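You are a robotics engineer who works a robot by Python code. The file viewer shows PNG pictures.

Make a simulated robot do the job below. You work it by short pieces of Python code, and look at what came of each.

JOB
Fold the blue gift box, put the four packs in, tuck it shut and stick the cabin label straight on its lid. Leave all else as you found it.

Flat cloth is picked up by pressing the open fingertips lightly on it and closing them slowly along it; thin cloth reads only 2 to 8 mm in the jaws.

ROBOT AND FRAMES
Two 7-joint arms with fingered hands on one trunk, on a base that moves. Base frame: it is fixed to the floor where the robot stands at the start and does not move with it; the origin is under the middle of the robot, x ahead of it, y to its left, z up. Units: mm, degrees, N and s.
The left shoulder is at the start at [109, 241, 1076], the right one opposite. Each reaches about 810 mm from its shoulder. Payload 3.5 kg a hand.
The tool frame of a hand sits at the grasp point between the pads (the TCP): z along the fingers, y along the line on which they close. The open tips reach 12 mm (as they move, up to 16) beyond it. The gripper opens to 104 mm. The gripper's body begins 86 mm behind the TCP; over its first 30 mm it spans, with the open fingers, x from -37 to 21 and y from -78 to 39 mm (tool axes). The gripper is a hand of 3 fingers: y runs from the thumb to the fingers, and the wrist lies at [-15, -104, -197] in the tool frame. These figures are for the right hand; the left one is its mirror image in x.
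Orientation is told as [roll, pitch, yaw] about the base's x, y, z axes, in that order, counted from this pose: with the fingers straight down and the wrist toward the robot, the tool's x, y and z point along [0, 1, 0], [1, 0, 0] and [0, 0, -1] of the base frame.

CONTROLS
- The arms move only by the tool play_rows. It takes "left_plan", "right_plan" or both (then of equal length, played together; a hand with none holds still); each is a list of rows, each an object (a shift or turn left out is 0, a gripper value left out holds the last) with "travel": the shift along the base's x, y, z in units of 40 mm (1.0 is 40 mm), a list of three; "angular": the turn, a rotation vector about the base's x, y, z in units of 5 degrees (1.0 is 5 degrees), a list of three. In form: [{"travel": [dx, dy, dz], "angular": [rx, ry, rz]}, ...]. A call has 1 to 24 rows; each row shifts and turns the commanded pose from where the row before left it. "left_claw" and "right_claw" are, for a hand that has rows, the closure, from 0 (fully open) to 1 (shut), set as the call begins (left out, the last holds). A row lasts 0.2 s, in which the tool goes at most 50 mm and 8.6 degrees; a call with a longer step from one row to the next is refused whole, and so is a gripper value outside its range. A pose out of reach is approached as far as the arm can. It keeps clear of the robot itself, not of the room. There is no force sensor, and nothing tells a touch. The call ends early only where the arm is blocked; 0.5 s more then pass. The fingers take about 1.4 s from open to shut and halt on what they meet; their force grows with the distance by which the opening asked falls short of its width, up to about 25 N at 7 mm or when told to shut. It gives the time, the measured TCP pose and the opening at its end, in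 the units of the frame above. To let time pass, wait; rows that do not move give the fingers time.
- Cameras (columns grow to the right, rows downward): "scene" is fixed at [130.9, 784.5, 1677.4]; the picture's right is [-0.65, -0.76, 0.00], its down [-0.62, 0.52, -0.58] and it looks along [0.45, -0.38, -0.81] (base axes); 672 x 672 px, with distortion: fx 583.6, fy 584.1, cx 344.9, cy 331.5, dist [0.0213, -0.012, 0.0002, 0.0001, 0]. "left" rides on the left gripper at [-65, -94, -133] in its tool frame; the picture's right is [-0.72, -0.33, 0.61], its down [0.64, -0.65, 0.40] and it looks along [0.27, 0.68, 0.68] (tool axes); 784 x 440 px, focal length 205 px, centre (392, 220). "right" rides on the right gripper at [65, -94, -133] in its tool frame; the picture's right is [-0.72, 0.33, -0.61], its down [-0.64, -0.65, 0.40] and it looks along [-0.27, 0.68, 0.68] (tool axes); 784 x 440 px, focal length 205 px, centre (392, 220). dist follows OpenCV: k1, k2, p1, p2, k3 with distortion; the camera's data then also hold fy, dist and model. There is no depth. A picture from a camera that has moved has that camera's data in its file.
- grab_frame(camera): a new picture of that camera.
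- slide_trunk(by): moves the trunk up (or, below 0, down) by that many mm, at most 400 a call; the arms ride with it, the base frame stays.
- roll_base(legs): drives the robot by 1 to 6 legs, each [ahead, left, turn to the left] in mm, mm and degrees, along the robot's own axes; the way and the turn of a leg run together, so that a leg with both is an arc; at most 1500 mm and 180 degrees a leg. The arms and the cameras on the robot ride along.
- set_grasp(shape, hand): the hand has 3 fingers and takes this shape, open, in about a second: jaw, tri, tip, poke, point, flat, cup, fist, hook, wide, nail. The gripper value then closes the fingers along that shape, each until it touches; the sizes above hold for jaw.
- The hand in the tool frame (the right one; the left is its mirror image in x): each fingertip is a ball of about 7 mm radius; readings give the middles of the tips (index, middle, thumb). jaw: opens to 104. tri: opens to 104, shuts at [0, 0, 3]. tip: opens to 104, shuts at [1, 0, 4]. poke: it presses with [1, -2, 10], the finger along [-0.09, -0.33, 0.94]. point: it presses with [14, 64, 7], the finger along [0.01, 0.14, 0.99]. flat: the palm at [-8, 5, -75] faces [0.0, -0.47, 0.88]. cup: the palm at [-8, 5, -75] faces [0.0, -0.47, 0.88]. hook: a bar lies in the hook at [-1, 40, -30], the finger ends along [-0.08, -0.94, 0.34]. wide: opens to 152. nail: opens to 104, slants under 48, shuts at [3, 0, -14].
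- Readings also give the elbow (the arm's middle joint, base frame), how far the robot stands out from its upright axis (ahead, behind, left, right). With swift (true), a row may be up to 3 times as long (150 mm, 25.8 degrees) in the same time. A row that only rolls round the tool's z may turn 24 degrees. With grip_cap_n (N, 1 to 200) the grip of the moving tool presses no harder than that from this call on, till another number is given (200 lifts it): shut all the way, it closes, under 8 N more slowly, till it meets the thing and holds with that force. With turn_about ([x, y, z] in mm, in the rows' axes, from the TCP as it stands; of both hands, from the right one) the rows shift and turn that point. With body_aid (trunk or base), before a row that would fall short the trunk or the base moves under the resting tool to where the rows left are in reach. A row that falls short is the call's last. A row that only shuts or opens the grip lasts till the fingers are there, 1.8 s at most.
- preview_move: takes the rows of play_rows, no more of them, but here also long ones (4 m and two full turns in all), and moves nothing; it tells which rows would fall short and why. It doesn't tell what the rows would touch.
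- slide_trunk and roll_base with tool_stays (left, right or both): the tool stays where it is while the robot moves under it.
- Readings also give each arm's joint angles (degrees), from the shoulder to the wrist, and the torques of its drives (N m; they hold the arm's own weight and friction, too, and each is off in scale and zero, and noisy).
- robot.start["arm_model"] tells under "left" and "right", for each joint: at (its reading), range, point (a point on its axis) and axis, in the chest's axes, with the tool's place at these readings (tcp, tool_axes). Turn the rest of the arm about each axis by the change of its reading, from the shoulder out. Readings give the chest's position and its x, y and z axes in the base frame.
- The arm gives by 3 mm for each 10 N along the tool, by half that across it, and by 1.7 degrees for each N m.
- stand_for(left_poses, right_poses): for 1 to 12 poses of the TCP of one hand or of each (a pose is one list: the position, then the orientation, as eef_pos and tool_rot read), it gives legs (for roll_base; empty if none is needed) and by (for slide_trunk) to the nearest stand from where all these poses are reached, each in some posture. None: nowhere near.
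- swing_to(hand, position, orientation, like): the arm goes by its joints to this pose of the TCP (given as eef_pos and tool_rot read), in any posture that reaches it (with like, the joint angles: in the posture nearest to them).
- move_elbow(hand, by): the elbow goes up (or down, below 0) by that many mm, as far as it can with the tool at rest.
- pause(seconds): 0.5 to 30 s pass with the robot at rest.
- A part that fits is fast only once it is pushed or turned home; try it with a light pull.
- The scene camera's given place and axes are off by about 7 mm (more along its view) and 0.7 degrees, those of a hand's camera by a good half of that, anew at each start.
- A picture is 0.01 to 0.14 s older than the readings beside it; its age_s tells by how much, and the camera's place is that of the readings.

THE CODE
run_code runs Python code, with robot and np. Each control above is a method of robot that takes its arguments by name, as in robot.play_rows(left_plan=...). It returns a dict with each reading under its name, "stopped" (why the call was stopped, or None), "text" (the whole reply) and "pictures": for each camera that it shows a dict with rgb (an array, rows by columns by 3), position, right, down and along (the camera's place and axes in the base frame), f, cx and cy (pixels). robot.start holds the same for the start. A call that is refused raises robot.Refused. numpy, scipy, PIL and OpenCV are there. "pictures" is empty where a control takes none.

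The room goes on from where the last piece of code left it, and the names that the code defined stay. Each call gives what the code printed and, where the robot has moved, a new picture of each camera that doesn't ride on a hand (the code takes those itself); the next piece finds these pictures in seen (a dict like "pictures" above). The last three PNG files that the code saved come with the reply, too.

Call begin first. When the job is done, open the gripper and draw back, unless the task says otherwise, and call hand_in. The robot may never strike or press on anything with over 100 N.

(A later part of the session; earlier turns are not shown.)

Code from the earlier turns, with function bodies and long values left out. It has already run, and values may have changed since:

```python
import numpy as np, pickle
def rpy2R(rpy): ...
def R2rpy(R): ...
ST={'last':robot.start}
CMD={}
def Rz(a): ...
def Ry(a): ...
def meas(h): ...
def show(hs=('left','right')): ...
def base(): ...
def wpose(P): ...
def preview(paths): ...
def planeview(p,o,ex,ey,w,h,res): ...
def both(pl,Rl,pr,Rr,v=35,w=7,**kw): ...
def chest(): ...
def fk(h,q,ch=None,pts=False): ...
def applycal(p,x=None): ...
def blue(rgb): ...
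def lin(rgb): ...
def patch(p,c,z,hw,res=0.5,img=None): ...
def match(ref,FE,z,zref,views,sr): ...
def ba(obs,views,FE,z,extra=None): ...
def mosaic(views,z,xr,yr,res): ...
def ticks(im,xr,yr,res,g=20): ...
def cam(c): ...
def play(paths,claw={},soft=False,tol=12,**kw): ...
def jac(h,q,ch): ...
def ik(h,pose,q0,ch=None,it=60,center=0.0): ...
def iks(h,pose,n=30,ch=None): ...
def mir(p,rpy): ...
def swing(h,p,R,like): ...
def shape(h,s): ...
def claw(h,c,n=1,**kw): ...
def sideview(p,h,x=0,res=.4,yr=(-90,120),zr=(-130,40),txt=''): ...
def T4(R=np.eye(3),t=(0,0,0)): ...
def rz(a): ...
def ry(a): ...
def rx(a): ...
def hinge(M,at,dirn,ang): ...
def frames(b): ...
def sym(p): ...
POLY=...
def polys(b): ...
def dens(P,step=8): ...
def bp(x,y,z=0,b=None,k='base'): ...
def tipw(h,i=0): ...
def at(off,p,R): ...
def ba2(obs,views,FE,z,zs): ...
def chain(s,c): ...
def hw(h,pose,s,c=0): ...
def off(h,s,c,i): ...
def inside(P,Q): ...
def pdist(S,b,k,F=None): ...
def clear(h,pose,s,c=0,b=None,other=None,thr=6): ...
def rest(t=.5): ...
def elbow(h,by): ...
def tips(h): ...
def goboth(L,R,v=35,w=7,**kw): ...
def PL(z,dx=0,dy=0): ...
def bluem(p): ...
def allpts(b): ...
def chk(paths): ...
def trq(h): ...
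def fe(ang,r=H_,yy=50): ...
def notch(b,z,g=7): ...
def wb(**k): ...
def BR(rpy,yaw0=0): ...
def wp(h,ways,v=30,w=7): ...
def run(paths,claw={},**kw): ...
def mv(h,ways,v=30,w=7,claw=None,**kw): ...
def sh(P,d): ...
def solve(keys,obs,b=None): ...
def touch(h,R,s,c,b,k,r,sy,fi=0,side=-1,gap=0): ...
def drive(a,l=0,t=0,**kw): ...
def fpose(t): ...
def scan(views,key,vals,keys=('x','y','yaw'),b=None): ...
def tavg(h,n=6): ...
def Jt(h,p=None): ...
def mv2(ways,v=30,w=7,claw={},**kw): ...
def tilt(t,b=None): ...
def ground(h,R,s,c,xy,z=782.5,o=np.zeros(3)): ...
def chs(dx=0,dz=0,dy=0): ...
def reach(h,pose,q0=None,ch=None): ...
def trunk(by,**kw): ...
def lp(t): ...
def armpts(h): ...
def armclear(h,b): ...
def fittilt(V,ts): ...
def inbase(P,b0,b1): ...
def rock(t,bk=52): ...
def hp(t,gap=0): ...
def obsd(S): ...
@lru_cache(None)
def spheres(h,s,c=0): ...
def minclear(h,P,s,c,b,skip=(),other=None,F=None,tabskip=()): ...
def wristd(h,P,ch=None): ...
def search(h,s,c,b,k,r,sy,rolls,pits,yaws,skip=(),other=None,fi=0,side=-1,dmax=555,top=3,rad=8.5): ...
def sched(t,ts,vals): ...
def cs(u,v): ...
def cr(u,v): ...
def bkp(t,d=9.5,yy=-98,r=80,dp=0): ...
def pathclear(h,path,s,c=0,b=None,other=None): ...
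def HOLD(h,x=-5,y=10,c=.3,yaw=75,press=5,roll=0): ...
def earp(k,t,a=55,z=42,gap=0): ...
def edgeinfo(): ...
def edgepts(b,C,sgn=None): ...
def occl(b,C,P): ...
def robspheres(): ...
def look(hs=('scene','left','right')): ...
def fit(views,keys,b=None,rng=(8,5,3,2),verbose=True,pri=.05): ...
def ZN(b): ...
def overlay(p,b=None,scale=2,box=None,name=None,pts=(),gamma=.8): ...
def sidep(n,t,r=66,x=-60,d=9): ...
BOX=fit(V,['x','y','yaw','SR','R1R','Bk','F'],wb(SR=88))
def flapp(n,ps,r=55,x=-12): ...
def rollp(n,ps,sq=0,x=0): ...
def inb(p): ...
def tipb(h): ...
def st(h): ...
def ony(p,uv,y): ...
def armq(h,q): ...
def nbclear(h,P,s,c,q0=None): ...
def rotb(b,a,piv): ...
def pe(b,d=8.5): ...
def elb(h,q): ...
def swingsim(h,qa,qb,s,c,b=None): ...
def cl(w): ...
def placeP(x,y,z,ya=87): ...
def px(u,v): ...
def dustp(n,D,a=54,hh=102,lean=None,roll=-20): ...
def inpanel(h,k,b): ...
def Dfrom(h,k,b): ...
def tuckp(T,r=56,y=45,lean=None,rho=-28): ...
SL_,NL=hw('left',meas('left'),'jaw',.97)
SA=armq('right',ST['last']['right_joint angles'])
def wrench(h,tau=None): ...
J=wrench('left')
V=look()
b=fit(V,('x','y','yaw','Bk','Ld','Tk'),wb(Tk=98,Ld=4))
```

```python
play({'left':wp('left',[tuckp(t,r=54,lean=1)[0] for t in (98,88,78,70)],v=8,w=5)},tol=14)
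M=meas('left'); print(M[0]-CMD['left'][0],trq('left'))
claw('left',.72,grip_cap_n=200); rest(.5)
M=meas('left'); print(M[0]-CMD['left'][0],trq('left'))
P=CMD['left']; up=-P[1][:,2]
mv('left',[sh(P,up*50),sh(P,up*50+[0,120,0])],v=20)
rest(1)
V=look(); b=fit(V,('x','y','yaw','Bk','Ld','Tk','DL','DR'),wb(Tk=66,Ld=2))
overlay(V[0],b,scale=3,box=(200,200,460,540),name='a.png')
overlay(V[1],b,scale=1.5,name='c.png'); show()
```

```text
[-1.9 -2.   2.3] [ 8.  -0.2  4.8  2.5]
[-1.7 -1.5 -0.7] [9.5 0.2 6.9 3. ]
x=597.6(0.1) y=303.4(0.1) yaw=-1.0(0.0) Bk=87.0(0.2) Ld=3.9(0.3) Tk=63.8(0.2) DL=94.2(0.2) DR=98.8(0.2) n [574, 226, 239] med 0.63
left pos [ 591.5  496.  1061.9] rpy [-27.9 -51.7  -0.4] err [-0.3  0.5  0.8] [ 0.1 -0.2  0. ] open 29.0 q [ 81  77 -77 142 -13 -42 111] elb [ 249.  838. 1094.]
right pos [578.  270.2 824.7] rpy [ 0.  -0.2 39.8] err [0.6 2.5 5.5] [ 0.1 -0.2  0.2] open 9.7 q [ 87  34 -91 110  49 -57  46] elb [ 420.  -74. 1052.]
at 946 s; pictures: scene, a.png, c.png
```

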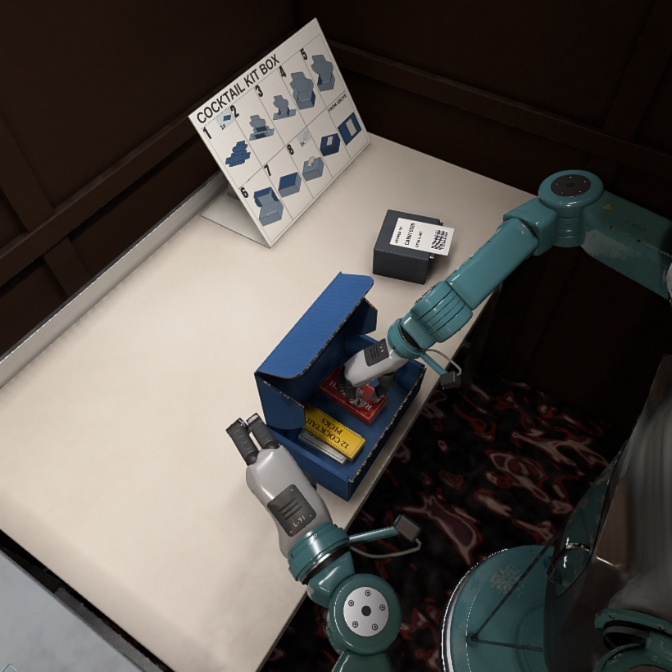

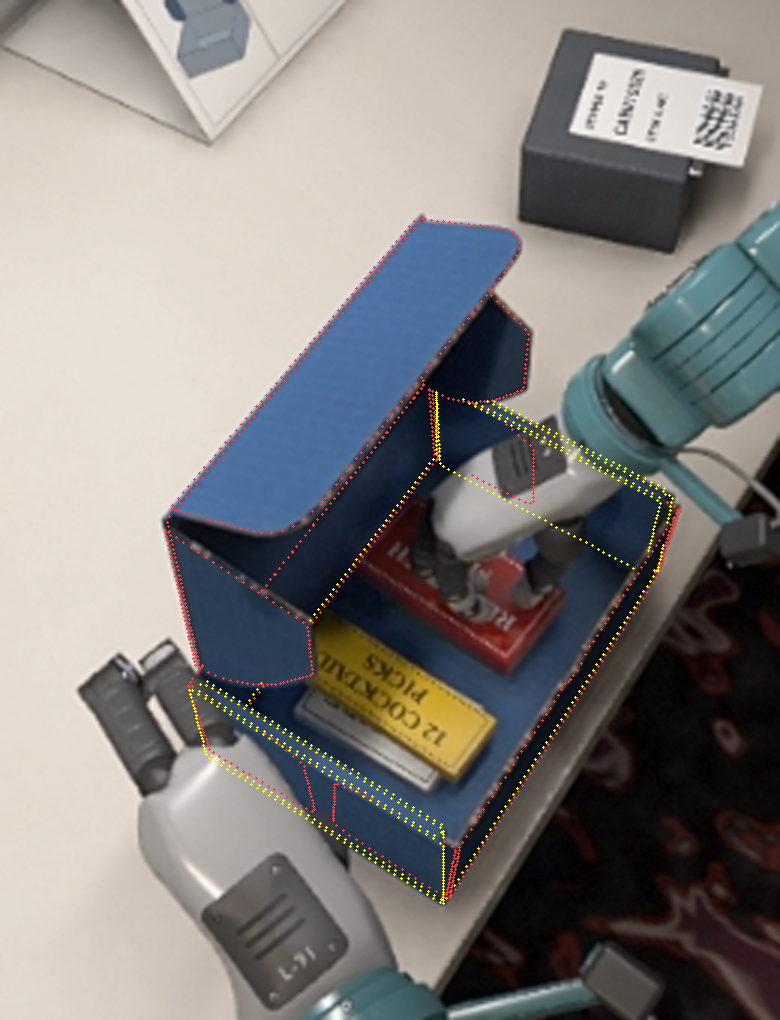

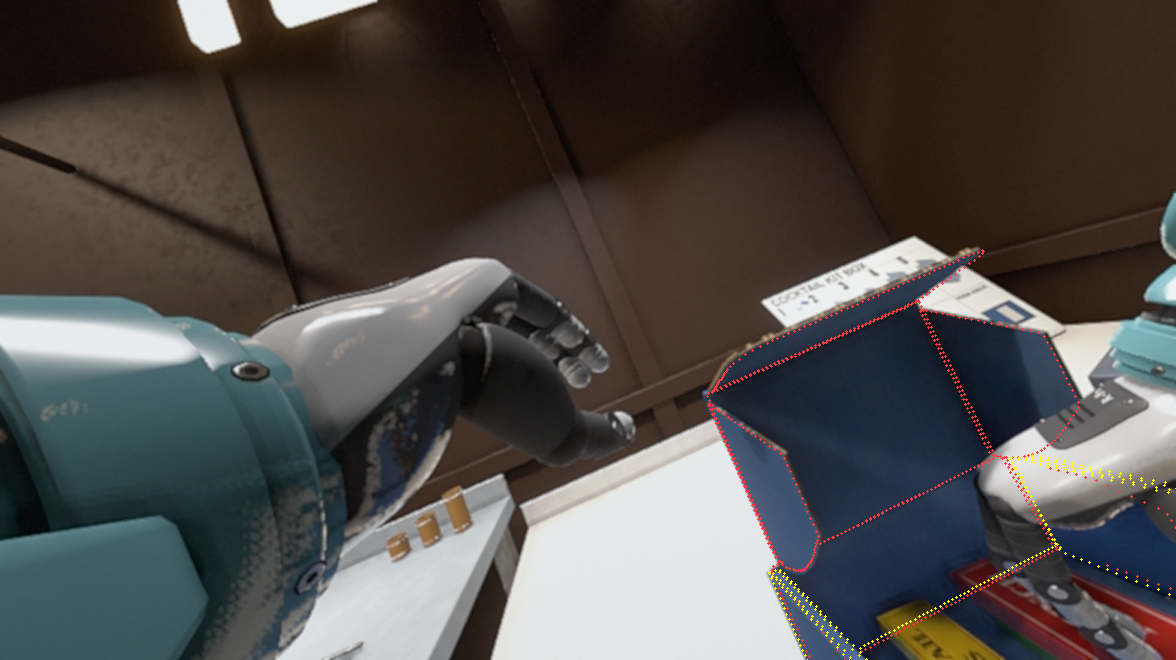

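```python
BOX.update(x=597.6,y=303.8,yaw=-.9,Bk=87.5,Ld=3.3,Tk=64,DL=94,DR=98.5)
def lidb(al,T,Bk=None):
    Bk=BOX['Bk'] if Bk is None else Bk
    return wb(Bk=Bk,Ld=180-Bk-al,Tk=T)
def backp(lean=22,gap=0,z=60,y=5,c=0):
    R=Rz(BOX['yaw'])@Ry(lean)@rpy2R([0,0,87.1])
    b=wb(Bk=88); p=bp(z,y,-(8.4+gap),b,'Bk'); o=(off('right','jaw',c,0)+off('right','jaw',c,2))/2
    return at(o,p,R)
def closep(al,T,rt=46,uf=24,y=35,rho=-32,pmax=3,Bk=None,dt=0):
    b=lidb(al,T,Bk); t=bp(rt,y,-8.4+dt,b,'Tk'); f=bp(149.8-uf,y,-8.4,b,'Ld')
    d=Rz(-BOX['yaw'])@(f-t); sep=np.hypot(d[0],d[2]); pit=-np.degrees(np.arctan2(d[2],d[0]))
    free=pit>pmax; pit=min(pit,pmax); c=float(np.clip((117.4-sep)/101.5,0,1))
    R=BR([0,pit,0])@Ry(rho)
    return at(off('left','jaw',c,2),t,R),round(c,3),b
c0,R0=chest(); bs=base()[0]
def hypo(bx,by,th):
    Q=Rz(th); return (np.r_[bx,by,0]+Q@(c0-np.r_[bs,0]),Q@R0)
for (bx,by,th) in ((110,230,25),(120,260,20)):
  ch=hypo(bx,by,th); print('base',bx,by,th)
  Bp=backp(); q,e,m,_=ik('right',Bp,[60,30,-60,80,100,-80,-50],ch,center=1); t_,R_,PP,A=fk('right',q,ch,pts=True)
  SA=np.array([np.r_[PP[3]*(1-u)+PP[5]*u,58-12*u] for u in np.linspace(0,1,10)]); F=frames(BOX)
  print(' back',np.round(Bp[0]),q.round(),round(e),round(m),PP[3].round(),PP[5].round(),clear('right',Bp,'jaw',0,wb(Bk=88),thr=12),min((round(pdist(SA,BOX,k,F).min()),k) for k in POLY))
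  oth=hw('right',Bp,'jaw',0); q=[80,50,-70,110,40,-60,80]
  for al,T in ((89,64),(80,69),(70,75),(60,79),(50,80),(42,82),(38,95),(36,104),(28,104),(21,104)):
    P,c,bb=closep(al,T); q,e,m,_=ik('left',P,q,ch,center=1)
    print('  ',al,T,np.round(P[0]),np.round(R2rpy(P[1])),c,np.round(P[0]+P[1]@[15,-104,-197]),q.round().astype(int),round(e),clear('left',P,'jaw',c,bb,other=oth,thr=8))
```

```text
base 110 230 25
 back [689. 308. 841.] [ 71.  36. -54.  70.  99. -78. -31.] 0 37 [ 572.    5. 1004.] [ 770.  201. 1021.] Bk:thumbtip/-1.0 Ld:cam/-26.2 Tk:cam/-12.8 DR:cam/-12.3 (15, 'DR')
   89 64 [ 673.  339. 1040.] [-32.   3.  -1.] 0.474 [ 579.  457. 1204.] [ 99   5 -70  75  78 -64  54] 0 Tk:thumbtip/-1.1
   80 69 [ 644.  339. 1027.] [-32.   3.  -1.] 0.483 [ 550.  458. 1192.] [ 98  10 -71  85  76 -64  60] 0 Tk:thumbtip/-1.1
   70 75 [ 615.  340. 1008.] [-32.   3.  -1.] 0.495 [ 521.  458. 1172.] [ 95  14 -72  95  72 -63  66] 0 Tk:thumbtip/-1.1
   60 79 [591. 340. 986.] [-32.   3.  -1.] 0.504 [ 498.  459. 1150.] [ 92  18 -73 102  68 -63  70] 0 Ld:middletip/-0.0 Tk:thumbtip/-1.1
   50 80 [572. 340. 965.] [-32.  -2.  -1.] 0.507 [ 463.  459. 1120.] [ 85  21 -72 112  57 -62  73] 0 Ld:middletip/-4.1 Tk:thumbtip/-1.1
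   42 82 [559. 340. 948.] [-32. -12.  -1.] 0.512 [ 427.  460. 1083.] [ 73  23 -68 120  41 -62  72] 0 Ld:middletip/-4.1 Tk:thumbtip/-1.1
   38 95 [556. 340. 936.] [-32. -25.  -1.] 0.547 [ 397.  460. 1037.] [ 56  24 -62 125  23 -56  64] 0 Ld:middletip/-3.6 Tk:thumbtip/-1.1
   36 104 [556. 340. 929.] [-32. -33.  -1.] 0.576 [ 384.  460. 1005.] [ 46  23 -58 126  14 -48  57] 0 Ld:middletip/-3.3 Tk:thumbtip/-1.1
   28 104 [548. 340. 911.] [-32. -41.  -1.] 0.576 [367. 460. 963.] [ 35  23 -55 125   5 -36  52] 0 Ld:middletip/-3.3 Tk:thumbtip/-1.1
   21 104 [543. 341. 895.] [-32. -48.  -1.] 0.576 [357. 461. 924.] [ 27  23 -53 122  -2 -24  49] 0 F:thumb2/2.1 Ld:middletip/-3.3 Tk:thumbtip/-1.1
base 120 260 20
 back [689. 308. 841.] [ 72.  33. -56.  70.  99. -79. -33.] 0 36 [ 565.   12. 1004.] [ 770.  201. 1021.] Bk:thumbtip/-1.0 Ld:cam/-26.2 Tk:cam/-12.8 DR:cam/-12.3 (12, 'Ld')
   89 64 [ 673.  339. 1040.] [-32.   3.  -1.] 0.474 [ 579.  457. 1204.] [ 99  11 -71  85  74 -65  64] 0 Tk:thumbtip/-1.1
   80 69 [ 644.  339. 1027.] [-32.   3.  -1.] 0.483 [ 550.  458. 1192.] [ 98  15 -72  94  72 -65  70] 0 Tk:thumbtip/-1.1
   70 75 [ 615.  340. 1008.] [-32.   3.  -1.] 0.495 [ 521.  458. 1172.] [ 96  19 -73 103  68 -65  76] 0 Tk:thumbtip/-1.1
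   60 79 [591. 340. 986.] [-32.   3.  -1.] 0.504 [ 498.  459. 1150.] [ 92  21 -74 110  64 -66  80] 0 Ld:middletip/-0.0 Tk:thumbtip/-1.1
   50 80 [572. 340. 965.] [-32.  -2.  -1.] 0.507 [ 463.  459. 1120.] [ 84  24 -72 119  52 -67  82] 0 Ld:middletip/-4.1 Tk:thumbtip/-1.1
   42 82 [559. 340. 948.] [-32. -12.  -1.] 0.512 [ 427.  460. 1083.] [ 71  25 -68 127  35 -68  80] 0 Ld:middletip/-4.1 Tk:thumbtip/-1.1
   38 95 [556. 340. 936.] [-32. -25.  -1.] 0.547 [ 397.  460. 1037.] [ 52  24 -61 131  16 -63  68] 0 Ld:middletip/-3.6 Tk:thumbtip/-1.1
   36 104 [556. 340. 929.] [-32. -33.  -1.] 0.576 [ 384.  460. 1005.] [ 41  23 -57 132   6 -54  60] 0 Ld:middletip/-3.3 Tk:thumbtip/-1.1
   28 104 [548. 340. 911.] [-32. -41.  -1.] 0.576 [367. 460. 963.] [ 29  23 -54 131  -4 -41  55] 0 Ld:middletip/-3.3 Tk:thumbtip/-1.1
   21 104 [543. 341. 895.] [-32. -48.  -1.] 0.576 [357. 461. 924.] [ 21  23 -52 127 -13 -28  53] 0 F:thumb2/2.1 Ld:middletip/-3.3 Tk:thumbtip/-1.1
at 946 s; pictures: none, as the robot has not moved
```

```python
P=CMD['right']
ways=[sh(P,(0,0,20)),sh(P,(-12,0,85)),sh(P,(-70,-60,110)),(np.array([430,-30,1000.]),BR([0,0,50]))]
path=wp('right',ways); print(pathclear('right',path,'jaw',.9,other=hw('left',CMD['left'],'jaw',.72)),chk({'right':path}))
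mv('right',ways)
mv('left',[(np.array([560,540,1050.]),BR([-28,-15,-15]))]); show()
drive(0,0,25); drive(3,-92,0); show(); print(chest())
V=look(); b=fit(V,('x','y','yaw','Bk','Ld','Tk','DL','DR','F'),BOX)
overlay(V[0],b,scale=3,box=(200,200,460,540),name='a.png')
```

```text
(25.9, 'DR:wrist', 0) ok
left pos [ 560.9  539.6 1048.6] rpy [-28.2 -15.1 -15.9] err [ 0.9 -0.4 -1.4] [-0.2 -0.  -0.1] open 28.9 q [107  81 -82 124  97 -42  34] elb [ 235.  848. 1127.]
right pos [431.1 -27.8 999.1] rpy [-0.1  0.1 49.3] err [ 1.1  2.2 -0.9] [-0.1 -0.   0.2] open 10.7 q [102 102 -72 131 114 -68 -20] elb [ 128. -229. 1128.]
base (array([ 69.1, 314.8]), 25.299999999999997) 
base (array([108.7, 226.9]), 25.299999999999997) 
left pos [ 459.9  644.4 1048.8] rpy [-28.1 -15.2   9. ] err [0. 0. 0.] [0. 0. 0.] open 28.9 q [107  81 -82 124  97 -42  34] elb [  30.  787. 1129.]
right pos [582.1  77.5 999. ] rpy [-0.1 -0.1 74.4] err [0. 0. 0.] [0. 0. 0.] open 10.7 q [102 102 -72 131 114 -68 -20] elb [ 394. -234. 1128.]
(array([ 176.5,  261.9, 1123. ]), array([[ 0.9, -0.4,  0.2],
       [ 0.4,  0.9,  0.1],
       [-0.2,  0. ,  1. ]]))
x=599.3(0.1) y=303.8(0.1) yaw=-0.7(0.1) Bk=88.8(0.2) Ld=1.9(0.3) Tk=62.9(0.3) DL=94.1(0.3) DR=100.0(0.2) F=83.7(0.1) n [730, 601, 518] med 0.62
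at 955 s; pictures: scene, a.png
```

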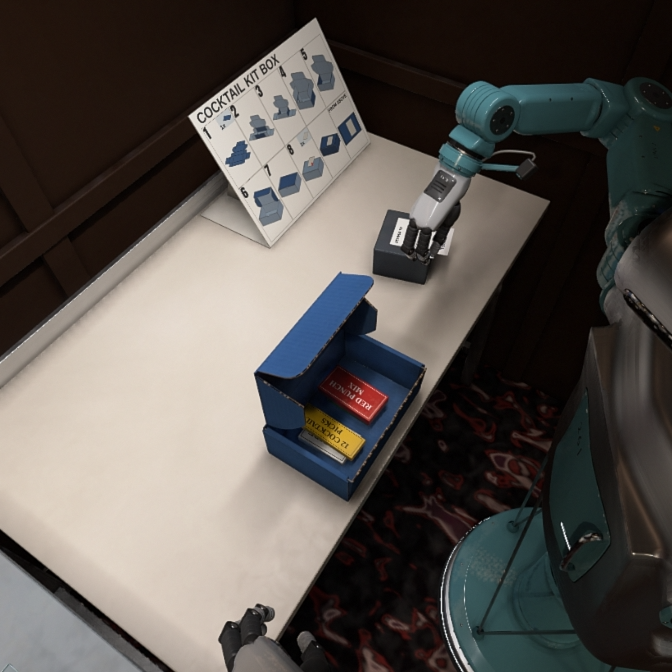

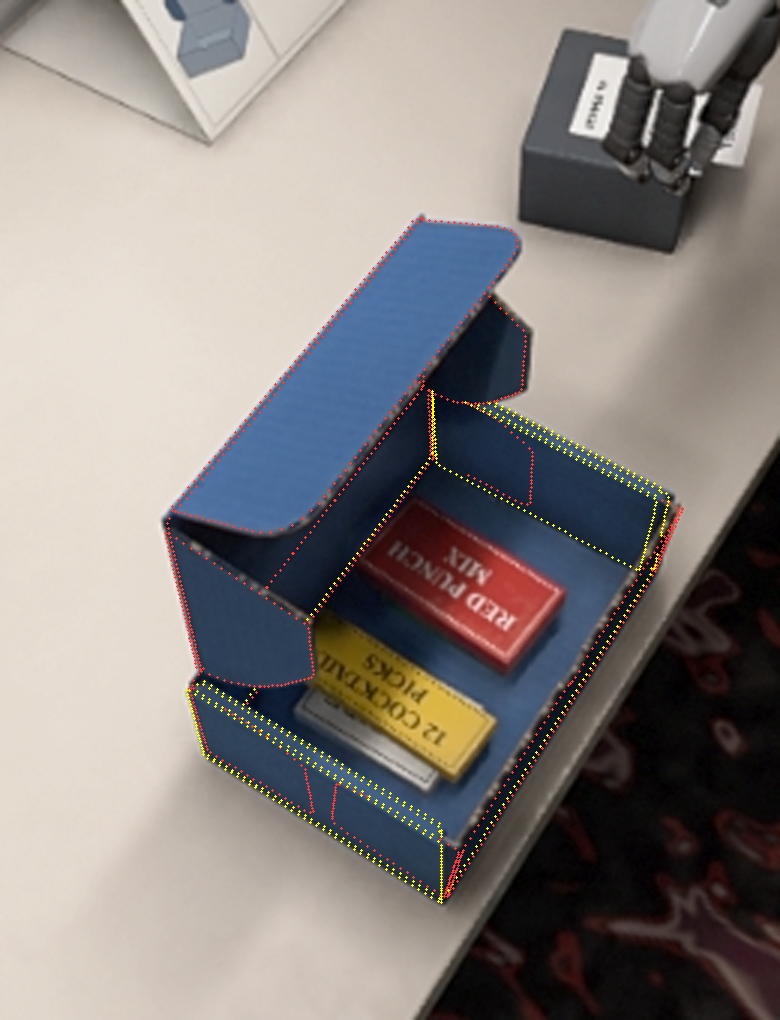

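```python
BOX.update(x=598.5,y=303.8,yaw=-.8,Bk=88.3,Ld=2.4,Tk=63.3,DR=99.5,F=85)
def closep(al,T,rt=45,uf=24,y=35,rho=-32,pmax=3,Bk=None,dt=0,df=0):
    b=lidb(al,T,Bk); t=bp(rt,y,-8.4+dt,b,'Tk'); f=bp(149.8-uf,y,-11.3+df,b,'Ld')
    d=Rz(-BOX['yaw'])@(f-t); sep=np.hypot(d[0],d[2]); pit=-np.degrees(np.arctan2(d[2],d[0]))
    pit=min(pit,pmax); c=float(np.clip((117.4-sep)/101.5,0,1))
    R=BR([0,pit,0])@Ry(rho)
    return at(off('left','jaw',c,2),t,R),round(c,3),b
P0,cc,_=closep(89.3,63.3); print(cc)
ways=[(np.array([620,440,1110.]),BR([-30,0,0])),sh(P0,(5,0,45)),sh(P0,(3,0,8))]
path=wp('left',ways); print(pathclear('left',path,'jaw',cc),chk({'left':path}))
mv('left',ways,claw=cc); mv('left',[P0],v=4)
print(inpanel('left','Tk',BOX))
mv('left',[closep(a,t)[0] for a,t in ((85,66),(80,69),(75,72),(70,75))],v=8)
V=look(); b=fit(V,('x','y','yaw','Bk','Ld','Tk'),lidb(71,74))
print(180-b['Bk']-b['Ld'],inpanel('left','Tk',b)); show(['left'])
overlay(V[0],b,scale=3,box=(200,200,460,540),name='a.png')
overlay(V[1],b,scale=1.5,name='b.png')
overlay(V[2],b,scale=1.5,name='c.png')
```

```text
0.463
(7.4, 'Tk:thumbtip', 15) ok
[array([-18.9,  30.4, -37.8]), array([-20.8,  44.3, -29.6]), array([46.4, 35.7, -8.4])]
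x=600.4(0.1) y=304.3(0.1) yaw=-1.1(0.1) Bk=93.8(0.2) Ld=16.6(0.4) Tk=78.1(0.4) n [255, 207, 492] med 0.65
69.56195700476607 [array([-30.4,  30.2,   0.6]), array([-27.3,  44.2,   8.4]), array([ 40.3,  35.6, -11.8])]
left pos [ 614.9  341.7 1009.3] rpy [-32.    3.1  -0.8] err [-1.5  2.   1.2] [ 0.   0.1 -0. ] open 54.8 q [111  16 -91  95  84 -48  70] elb [ 331.  667. 1166.]
at 963 s; pictures: scene, a.png, b.png, c.png
```

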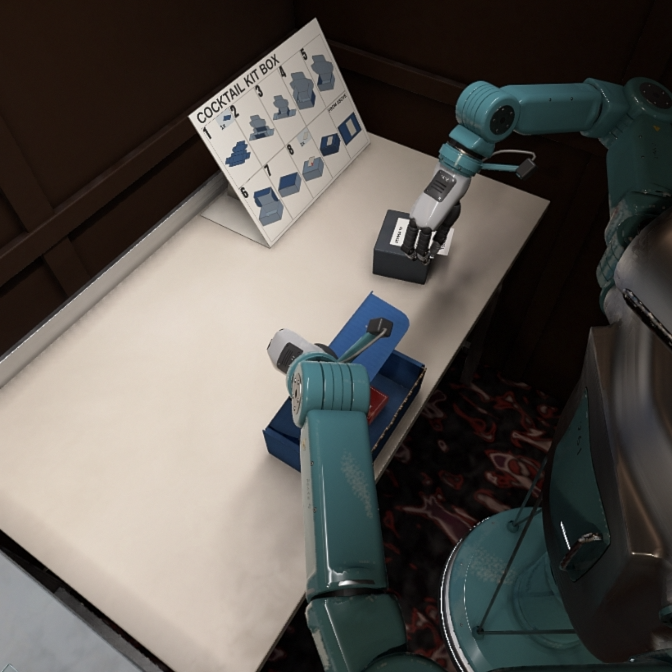

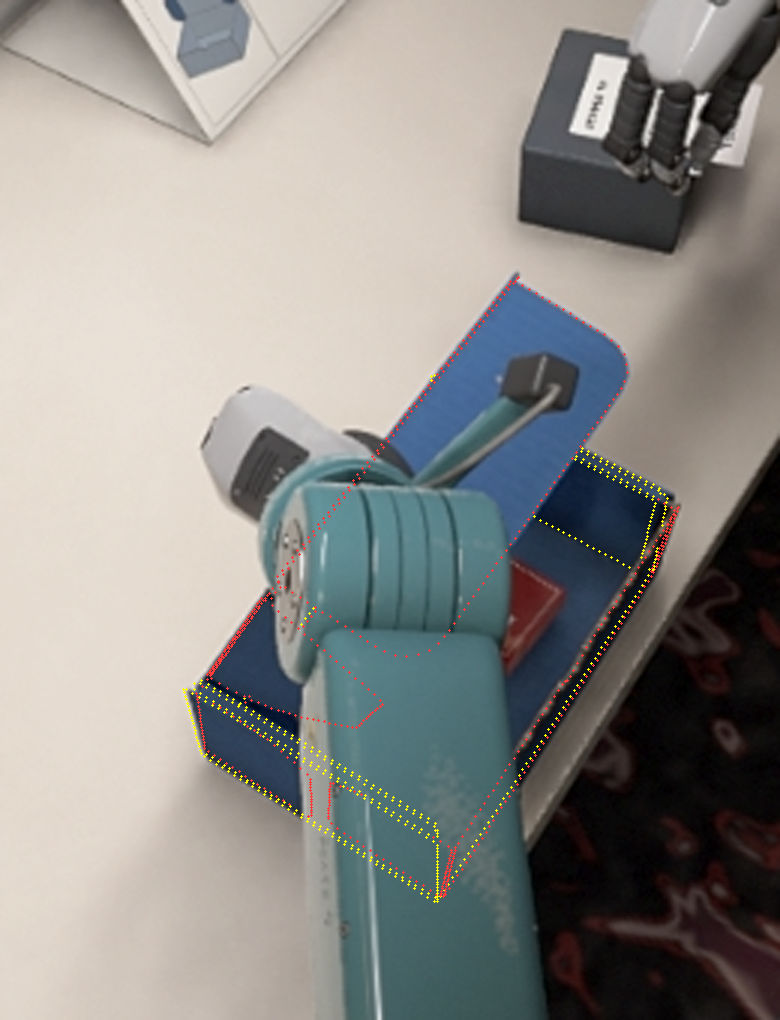

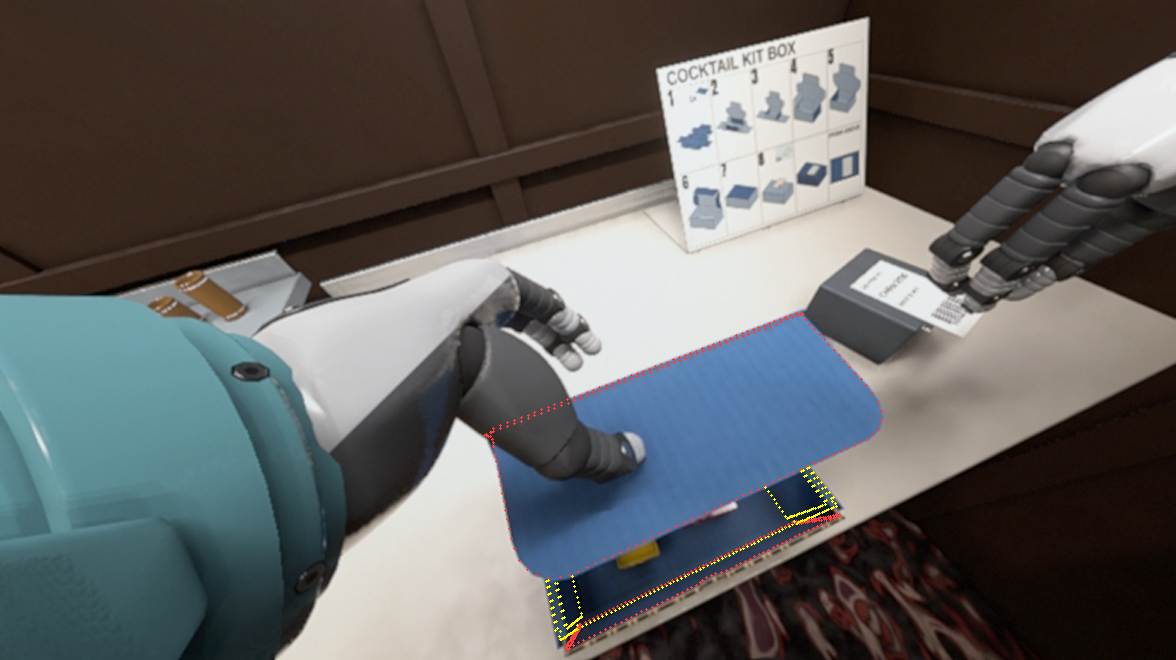

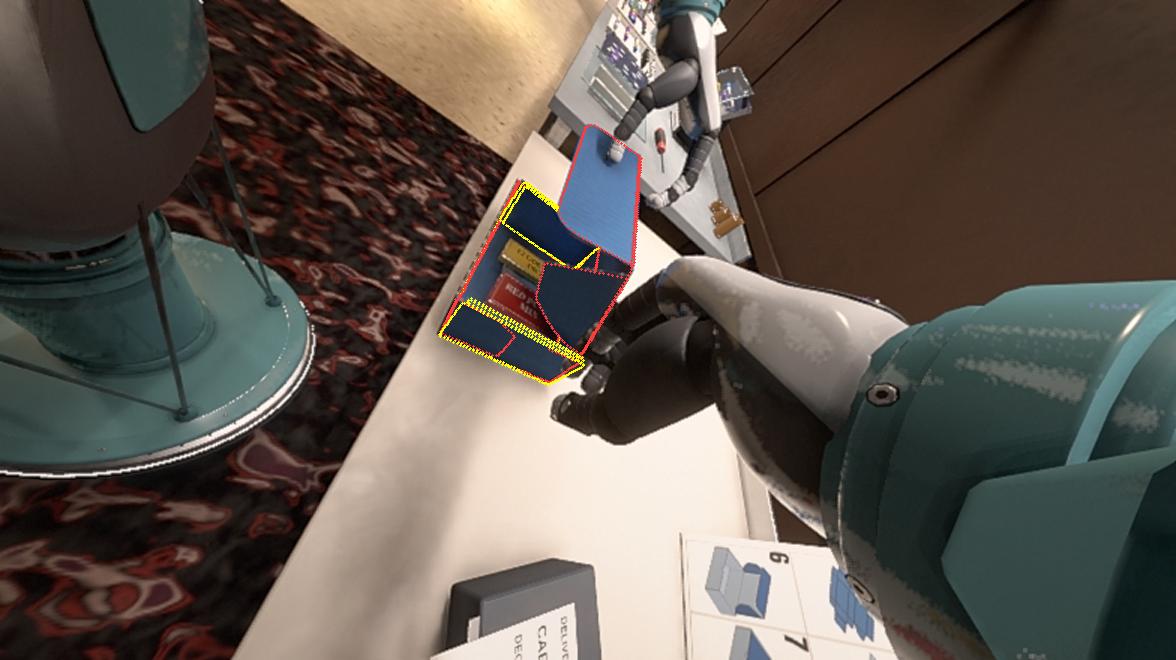

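```python
BOX.update(x=599,Bk=91,yaw=-.9)
print([closep(a,t)[1] for a,t in ((65,78),(60,79),(55,80),(50,80),(45,81))])
mv('left',[closep(a,t)[0] for a,t in ((65,78),(60,79),(55,80))],v=7,claw=.49)
show(['left'])
mv('left',[closep(a,t)[0] for a,t in ((50,80),(45,81))],v=7)
V=look(); b=fit(V,('x','y','yaw','Bk','Ld','Tk'),lidb(46,81))
print(180-b['Bk']-b['Ld'],inpanel('left','Tk',b),inpanel('left','Ld',b)); show(['left'])
overlay(V[0],b,scale=3,box=(200,200,460,540),name='a.png')
overlay(V[1],b,scale=1.5,name='b.png')
overlay(V[2],b,scale=4,box=(270,80,470,280),name='c.png')
```

```text
[0.489, 0.491, 0.493, 0.493, 0.495]
left pos [577.3 341.3 975.5] rpy [-32.    1.8  -0.8] err [-1.7  1.1  0.4] [0.  0.3 0.1] open 53.2 q [109  22 -95 108  72 -45  81] elb [ 315.  687. 1157.]
x=599.4(0.1) y=304.8(0.1) yaw=-0.8(0.0) Bk=93.2(0.1) Ld=41.0(0.2) Tk=84.7(0.3) n [470, 309, 385] med 0.64
45.78167315930884 [array([-13.1,  29.5,  20.7]), array([-8.4, 43.9, 29.5]), array([ 47.5,  35. , -11.3])] [array([128. ,  29.5, -11.2]), array([119.7,  43.9,  -5.7]), array([165.4,  35. ,  46.2])]
left pos [558.2 342.1 956.8] rpy [-32.1  -8.9  -0.8] err [-3.   1.6  0.5] [-0.1  0.2  0.1] open 54.1 q [102  26 -95 119  46 -45  94] elb [ 300.  707. 1120.]
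at 966 s; pictures: scene, a.png, b.png, c.png
```

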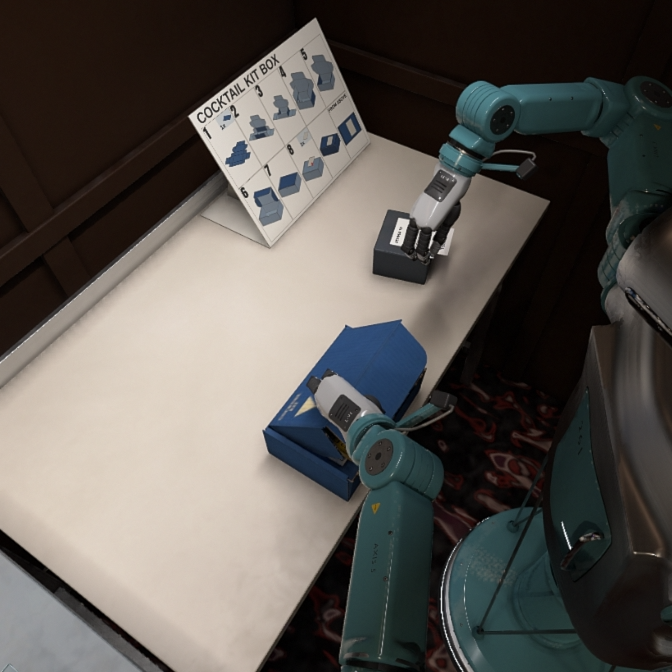

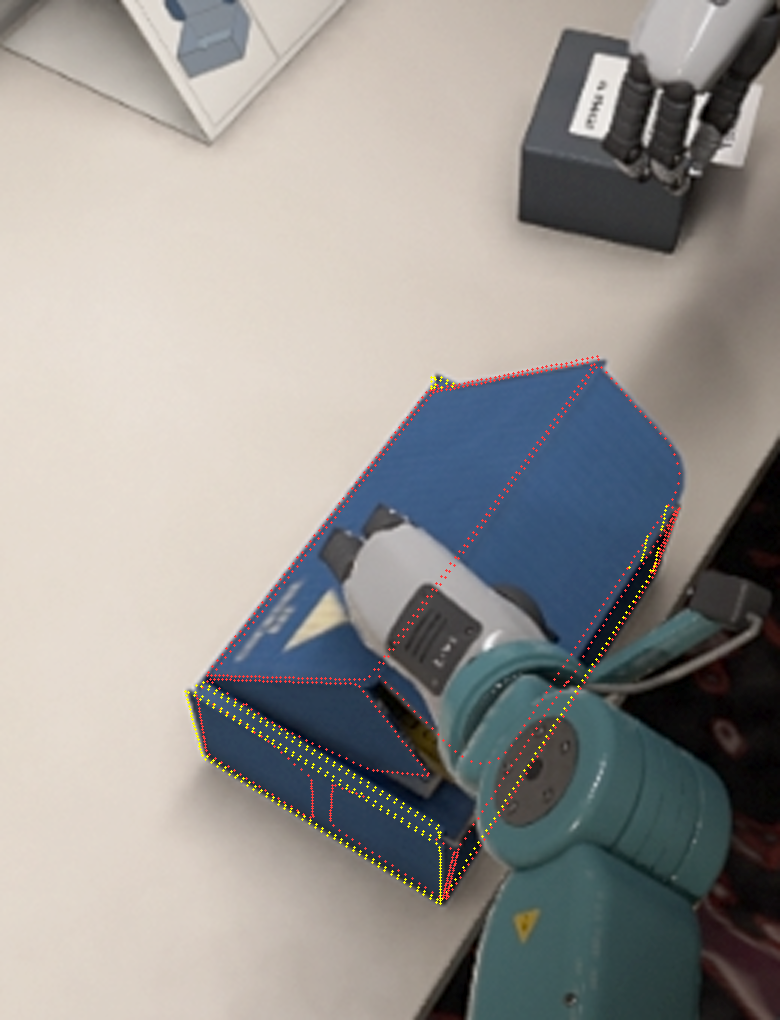

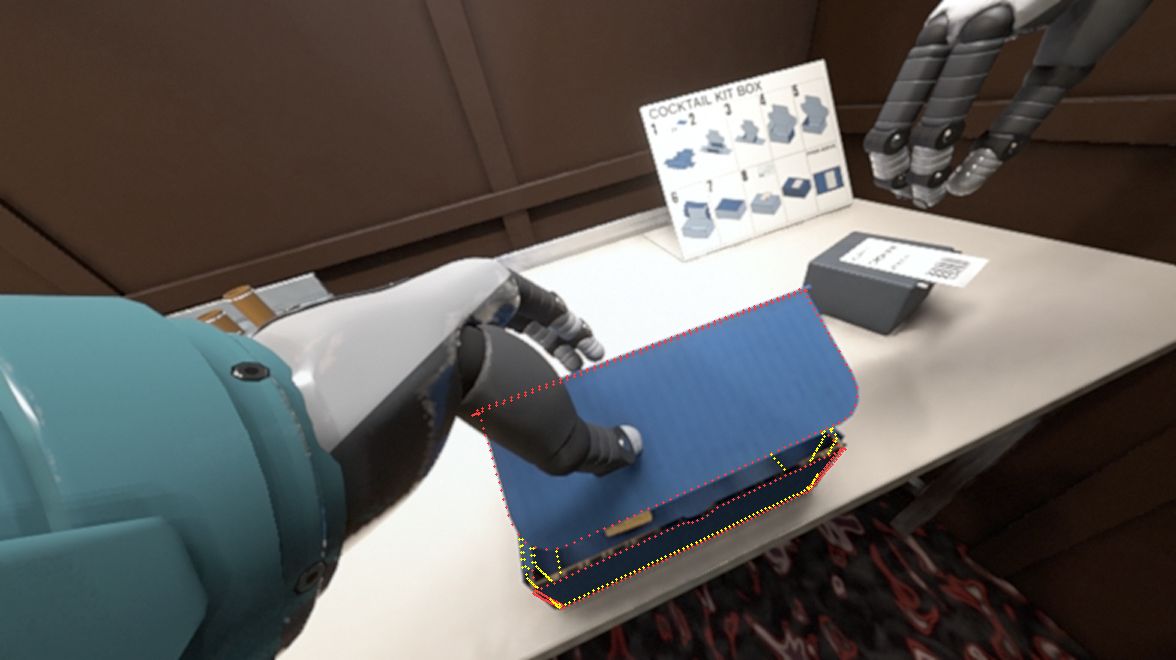

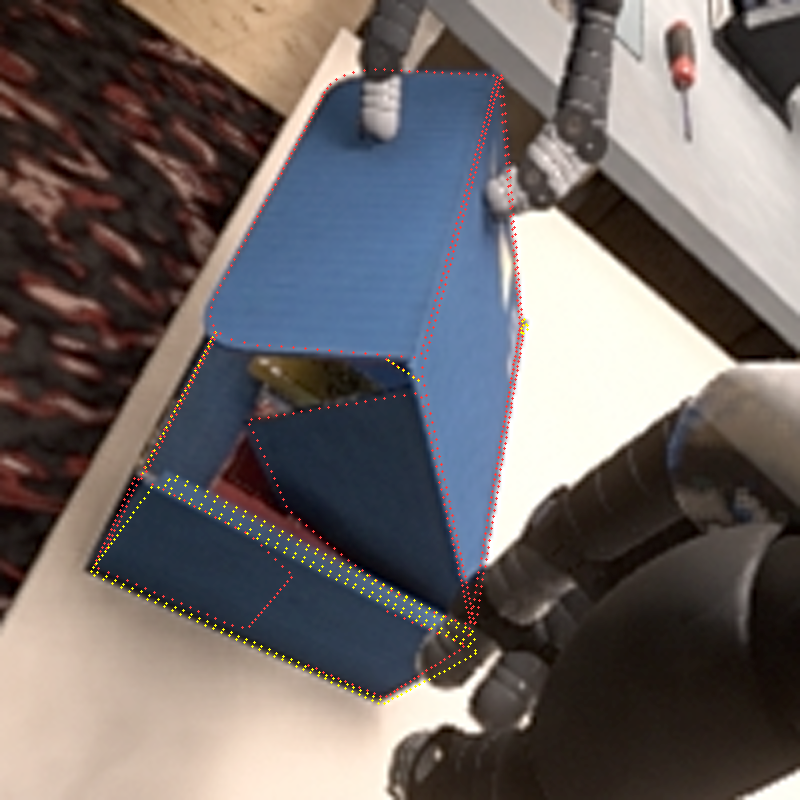

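```python
BOX.update(x=599.2,y=304.5,yaw=-.85,Bk=92,Ld=42,Tk=84)
def backp(lean=15,gap=0,z=40,y=8,c=0):
    R=Rz(BOX['yaw'])@Ry(lean)@rpy2R([0,0,87.1])
    b=wb(Bk=91); p=bp(z,y,-(8.4+gap),b,'Bk'); o=(off('right','jaw',c,0)+off('right','jaw',c,2))/2
    return at(o,p,R)
oth=hw('left',meas('left'),'jaw',.49)
for ln in (12,18,24): print(ln,clear('right',backp(ln),'jaw',0,wb(Bk=91),other=oth,thr=20))
Bp=backp(18)
ways=[(np.array([720,130,960.]),Bp[1]),sh(Bp,(45,-60,90)),sh(Bp,(30,0,30)),sh(Bp,(10,0,0))]
path=wp('right',ways); print(pathclear('right',path,'jaw',0,other=oth),chk({'right':path}))
q=ST['last']['right_joint angles']; F=frames(BOX)
for P in path[::3]+[Bp]:
    q=ik('right',P,q,None,center=0)[0]; S=armq('right',q)
    print(q.round(),round(obsd(S).min()),min((round(pdist(S,BOX,k,F).min()),k) for k in POLY))
```

```text
12 Bk:thumbtip/-1.0 Ld:thumb1/4.3
18 Bk:thumbtip/-1.0 Ld:thumb1/8.1
24 Bk:thumbtip/-1.0 Ld:thumb1/12.0
(9.7, 'Bk:thumbtip', 15) ok
[100.  96. -74. 124. 115. -69. -23.] 139 (264, 'Ld')
[ 97.  78. -77.  98. 120. -76. -34.] 192 (262, 'Ld')
[ 96.  61. -78.  75. 123. -82. -42.] 134 (238, 'Ld')
[ 94.  51. -80.  70. 121. -76. -40.] 134 (189, 'Ld')
[ 90.  42. -82.  67. 118. -69. -39.] 166 (136, 'DR')
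[ 85.  41. -84.  71. 116. -61. -37.] 144 (98, 'DR')
[ 85.  42. -84.  74. 115. -60. -35.] 143 (94, 'DR')
at 966 s; pictures: scene
```

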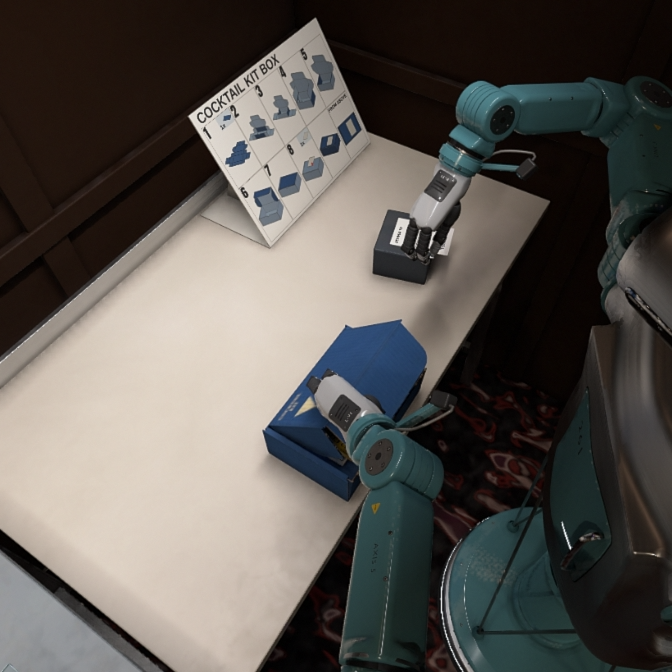

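```python
mv('right',ways,claw=0); mv('right',[backp(18,gap=.5)],v=4)
print(tipb('right')); show(['right'])
for al,T in ((43,87),(41,93),(39,99),(37,105)):
    P,c,_=closep(al,T,Bk=91); mv('left',[P],v=5,w=4,claw=c)
show()
V=look(); b=fit(V,('x','y','yaw','Bk','Ld','Tk','F'),lidb(38,100,91))
def tuckinfo(b):
    t=np.linalg.inv(frames(b)['base'])@np.r_[bp(76.5,0,0,b,'Tk'),1]; f=np.linalg.inv(frames(b)['base'])@np.r_[bp(82.5,50,0,b,'F'),1]; hg=np.linalg.inv(frames(b)['base'])@np.r_[bp(0,0,0,b,'Ld'),1]
    print('alpha %.1f Tk %.1f tip (%.1f,%.1f) walltop (%.1f,%.1f) margin %.1f'%(180-b['Bk']-b['Ld'],b['Tk'],t[0],t[2],f[0],f[2],(hg[0]-f[0])-np.hypot(t[0]-hg[0],t[2]-hg[2])-2.7))
tuckinfo(b); print(inpanel('left','Tk',b)[2],inpanel('left','Ld',b)[:2])
overlay(V[0],b,scale=3,box=(200,200,460,540),name='a.png')
overlay(V[1],b,scale=3,box=(300,190,620,440),name='b.png')
overlay(V[2],b,scale=1.5,name='c.png')
```

```text
[array([85.2, 67.7, 39.5]), array([100.2,  67.1,  33.3]), array([ 86. , -49.7,  41.7])]
right pos [688.  312.1 821.7] rpy [17.9  1.2 86.4] err [-0.3  0.5 -0.3] [-0.3 -0.1  0. ] open 97.1 q [ 84  42 -82  74 114 -60 -34] elb [ 584.  -10. 1048.]
left pos [552.3 342.3 931.7] rpy [-32.1 -32.8  -0.8] err [-3.1  1.2 -0.7] [-0.1  0.4 -0. ] open 46.6 q [ 80  31 -92 127  -2 -46 103] elb [ 262.  713. 1018.]
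right pos [688.5 312.  821.9] rpy [17.9  1.2 86.2] err [ 0.2  0.5 -0.1] [-0.3 -0.1 -0.2] open 96.2 q [ 84  42 -82  75 114 -60 -34] elb [ 584.  -10. 1048.]
x=602.6(0.1) y=303.6(0.1) yaw=-1.2(0.0) Bk=92.2(0.1) Ld=53.2(0.1) Tk=97.6(0.5) F=85.6(0.1) n [492, 314, 123] med 0.65
alpha 34.6 Tk 97.6 tip (-84.0,99.3) walltop (-83.4,82.3) margin -4.2
[42.8 35.3 -7.8] [array([130.5,  30.5, -13.4]), array([121.2,  44.8, -10.7])]
at 976 s; pictures: scene, a.png, b.png, c.png
```

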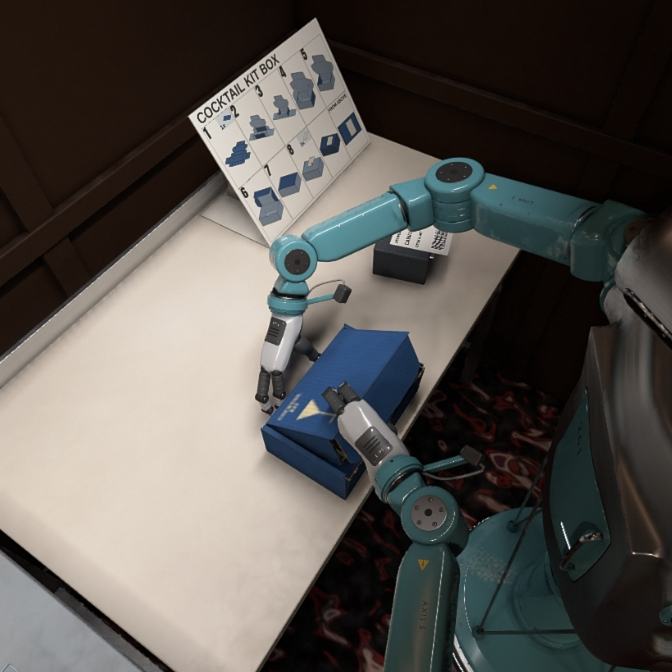

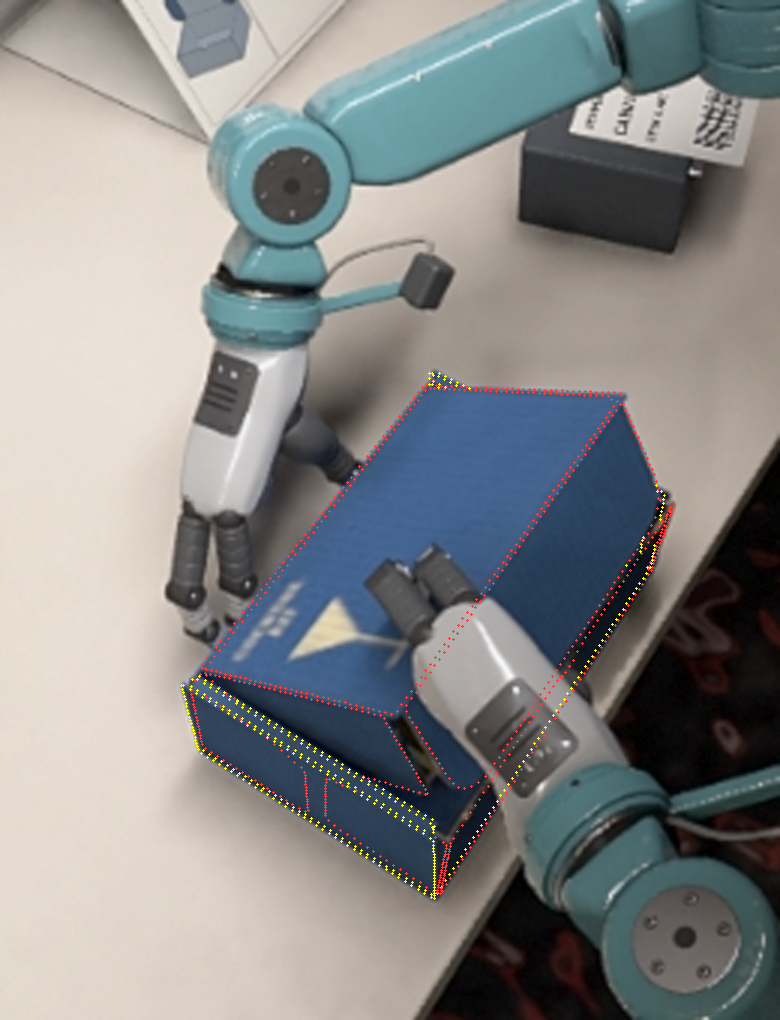

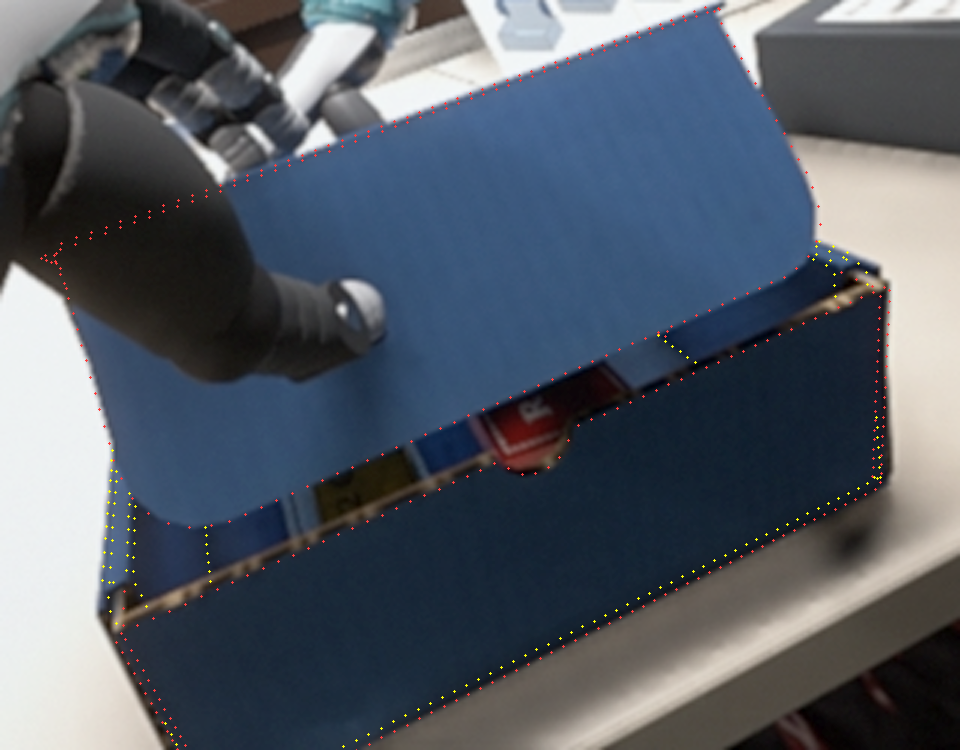

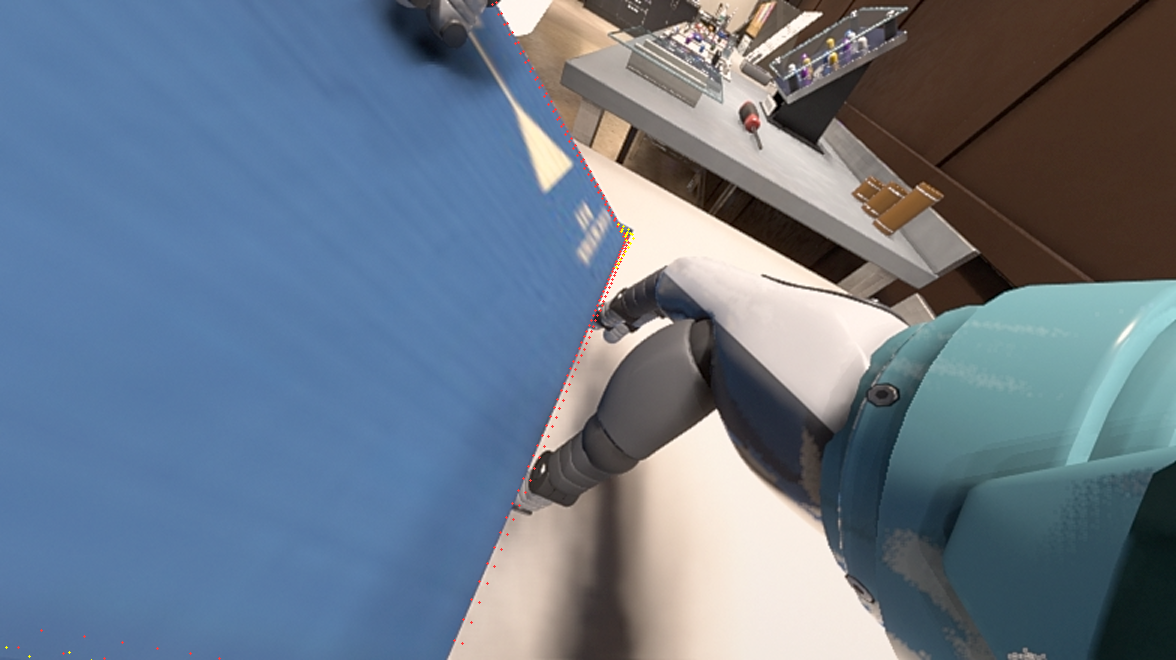

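```python
BOX.update(x=602.6,y=303.8,yaw=-1.1,F=85.6,Bk=92)
d=Rz(BOX['yaw'])@np.array([8.5,0,-2.])
mv('left',[sh(CMD['left'],d)],v=3)
show()
V=look(); b=fit(V,('x','y','yaw','Bk','Ld','Tk','F'),lidb(35,106,92))
tuckinfo(b); print(inpanel('left','Tk',b)[2],inpanel('left','Ld',b)[:2])
overlay(V[0],b,scale=5,box=(260,320,440,510),name='a.png')
overlay(V[1],b,scale=3,box=(300,190,620,440),name='b.png')
```

```text
left pos [561.7 343.4 930.2] rpy [-32.  -32.9  -0.9] err [-2.1  2.5 -0.2] [ 0.   0.3 -0. ] open 45.8 q [ 80  31 -92 125  -2 -45 102] elb [ 267.  715. 1017.]
right pos [688.2 311.3 822.3] rpy [17.9  1.1 86.3] err [-0.  -0.3  0.3] [-0.2 -0.1 -0.1] open 93.8 q [ 84  42 -82  74 114 -60 -34] elb [ 584.  -10. 1048.]
x=601.8(0.1) y=305.1(0.1) yaw=-1.6(0.0) Bk=91.2(0.1) Ld=53.4(0.1) Tk=106.6(0.4) F=86.1(0.1) n [501, 277, 115] med 0.65
alpha 35.5 Tk 106.6 tip (-71.3,97.0) walltop (-82.7,82.3) margin 8.0
[43.7 35.4 -6.1] [array([122.8,  30.1, -15.3]), array([115. ,  43.7, -11.4])]
at 980 s; pictures: scene, a.png, b.png
```

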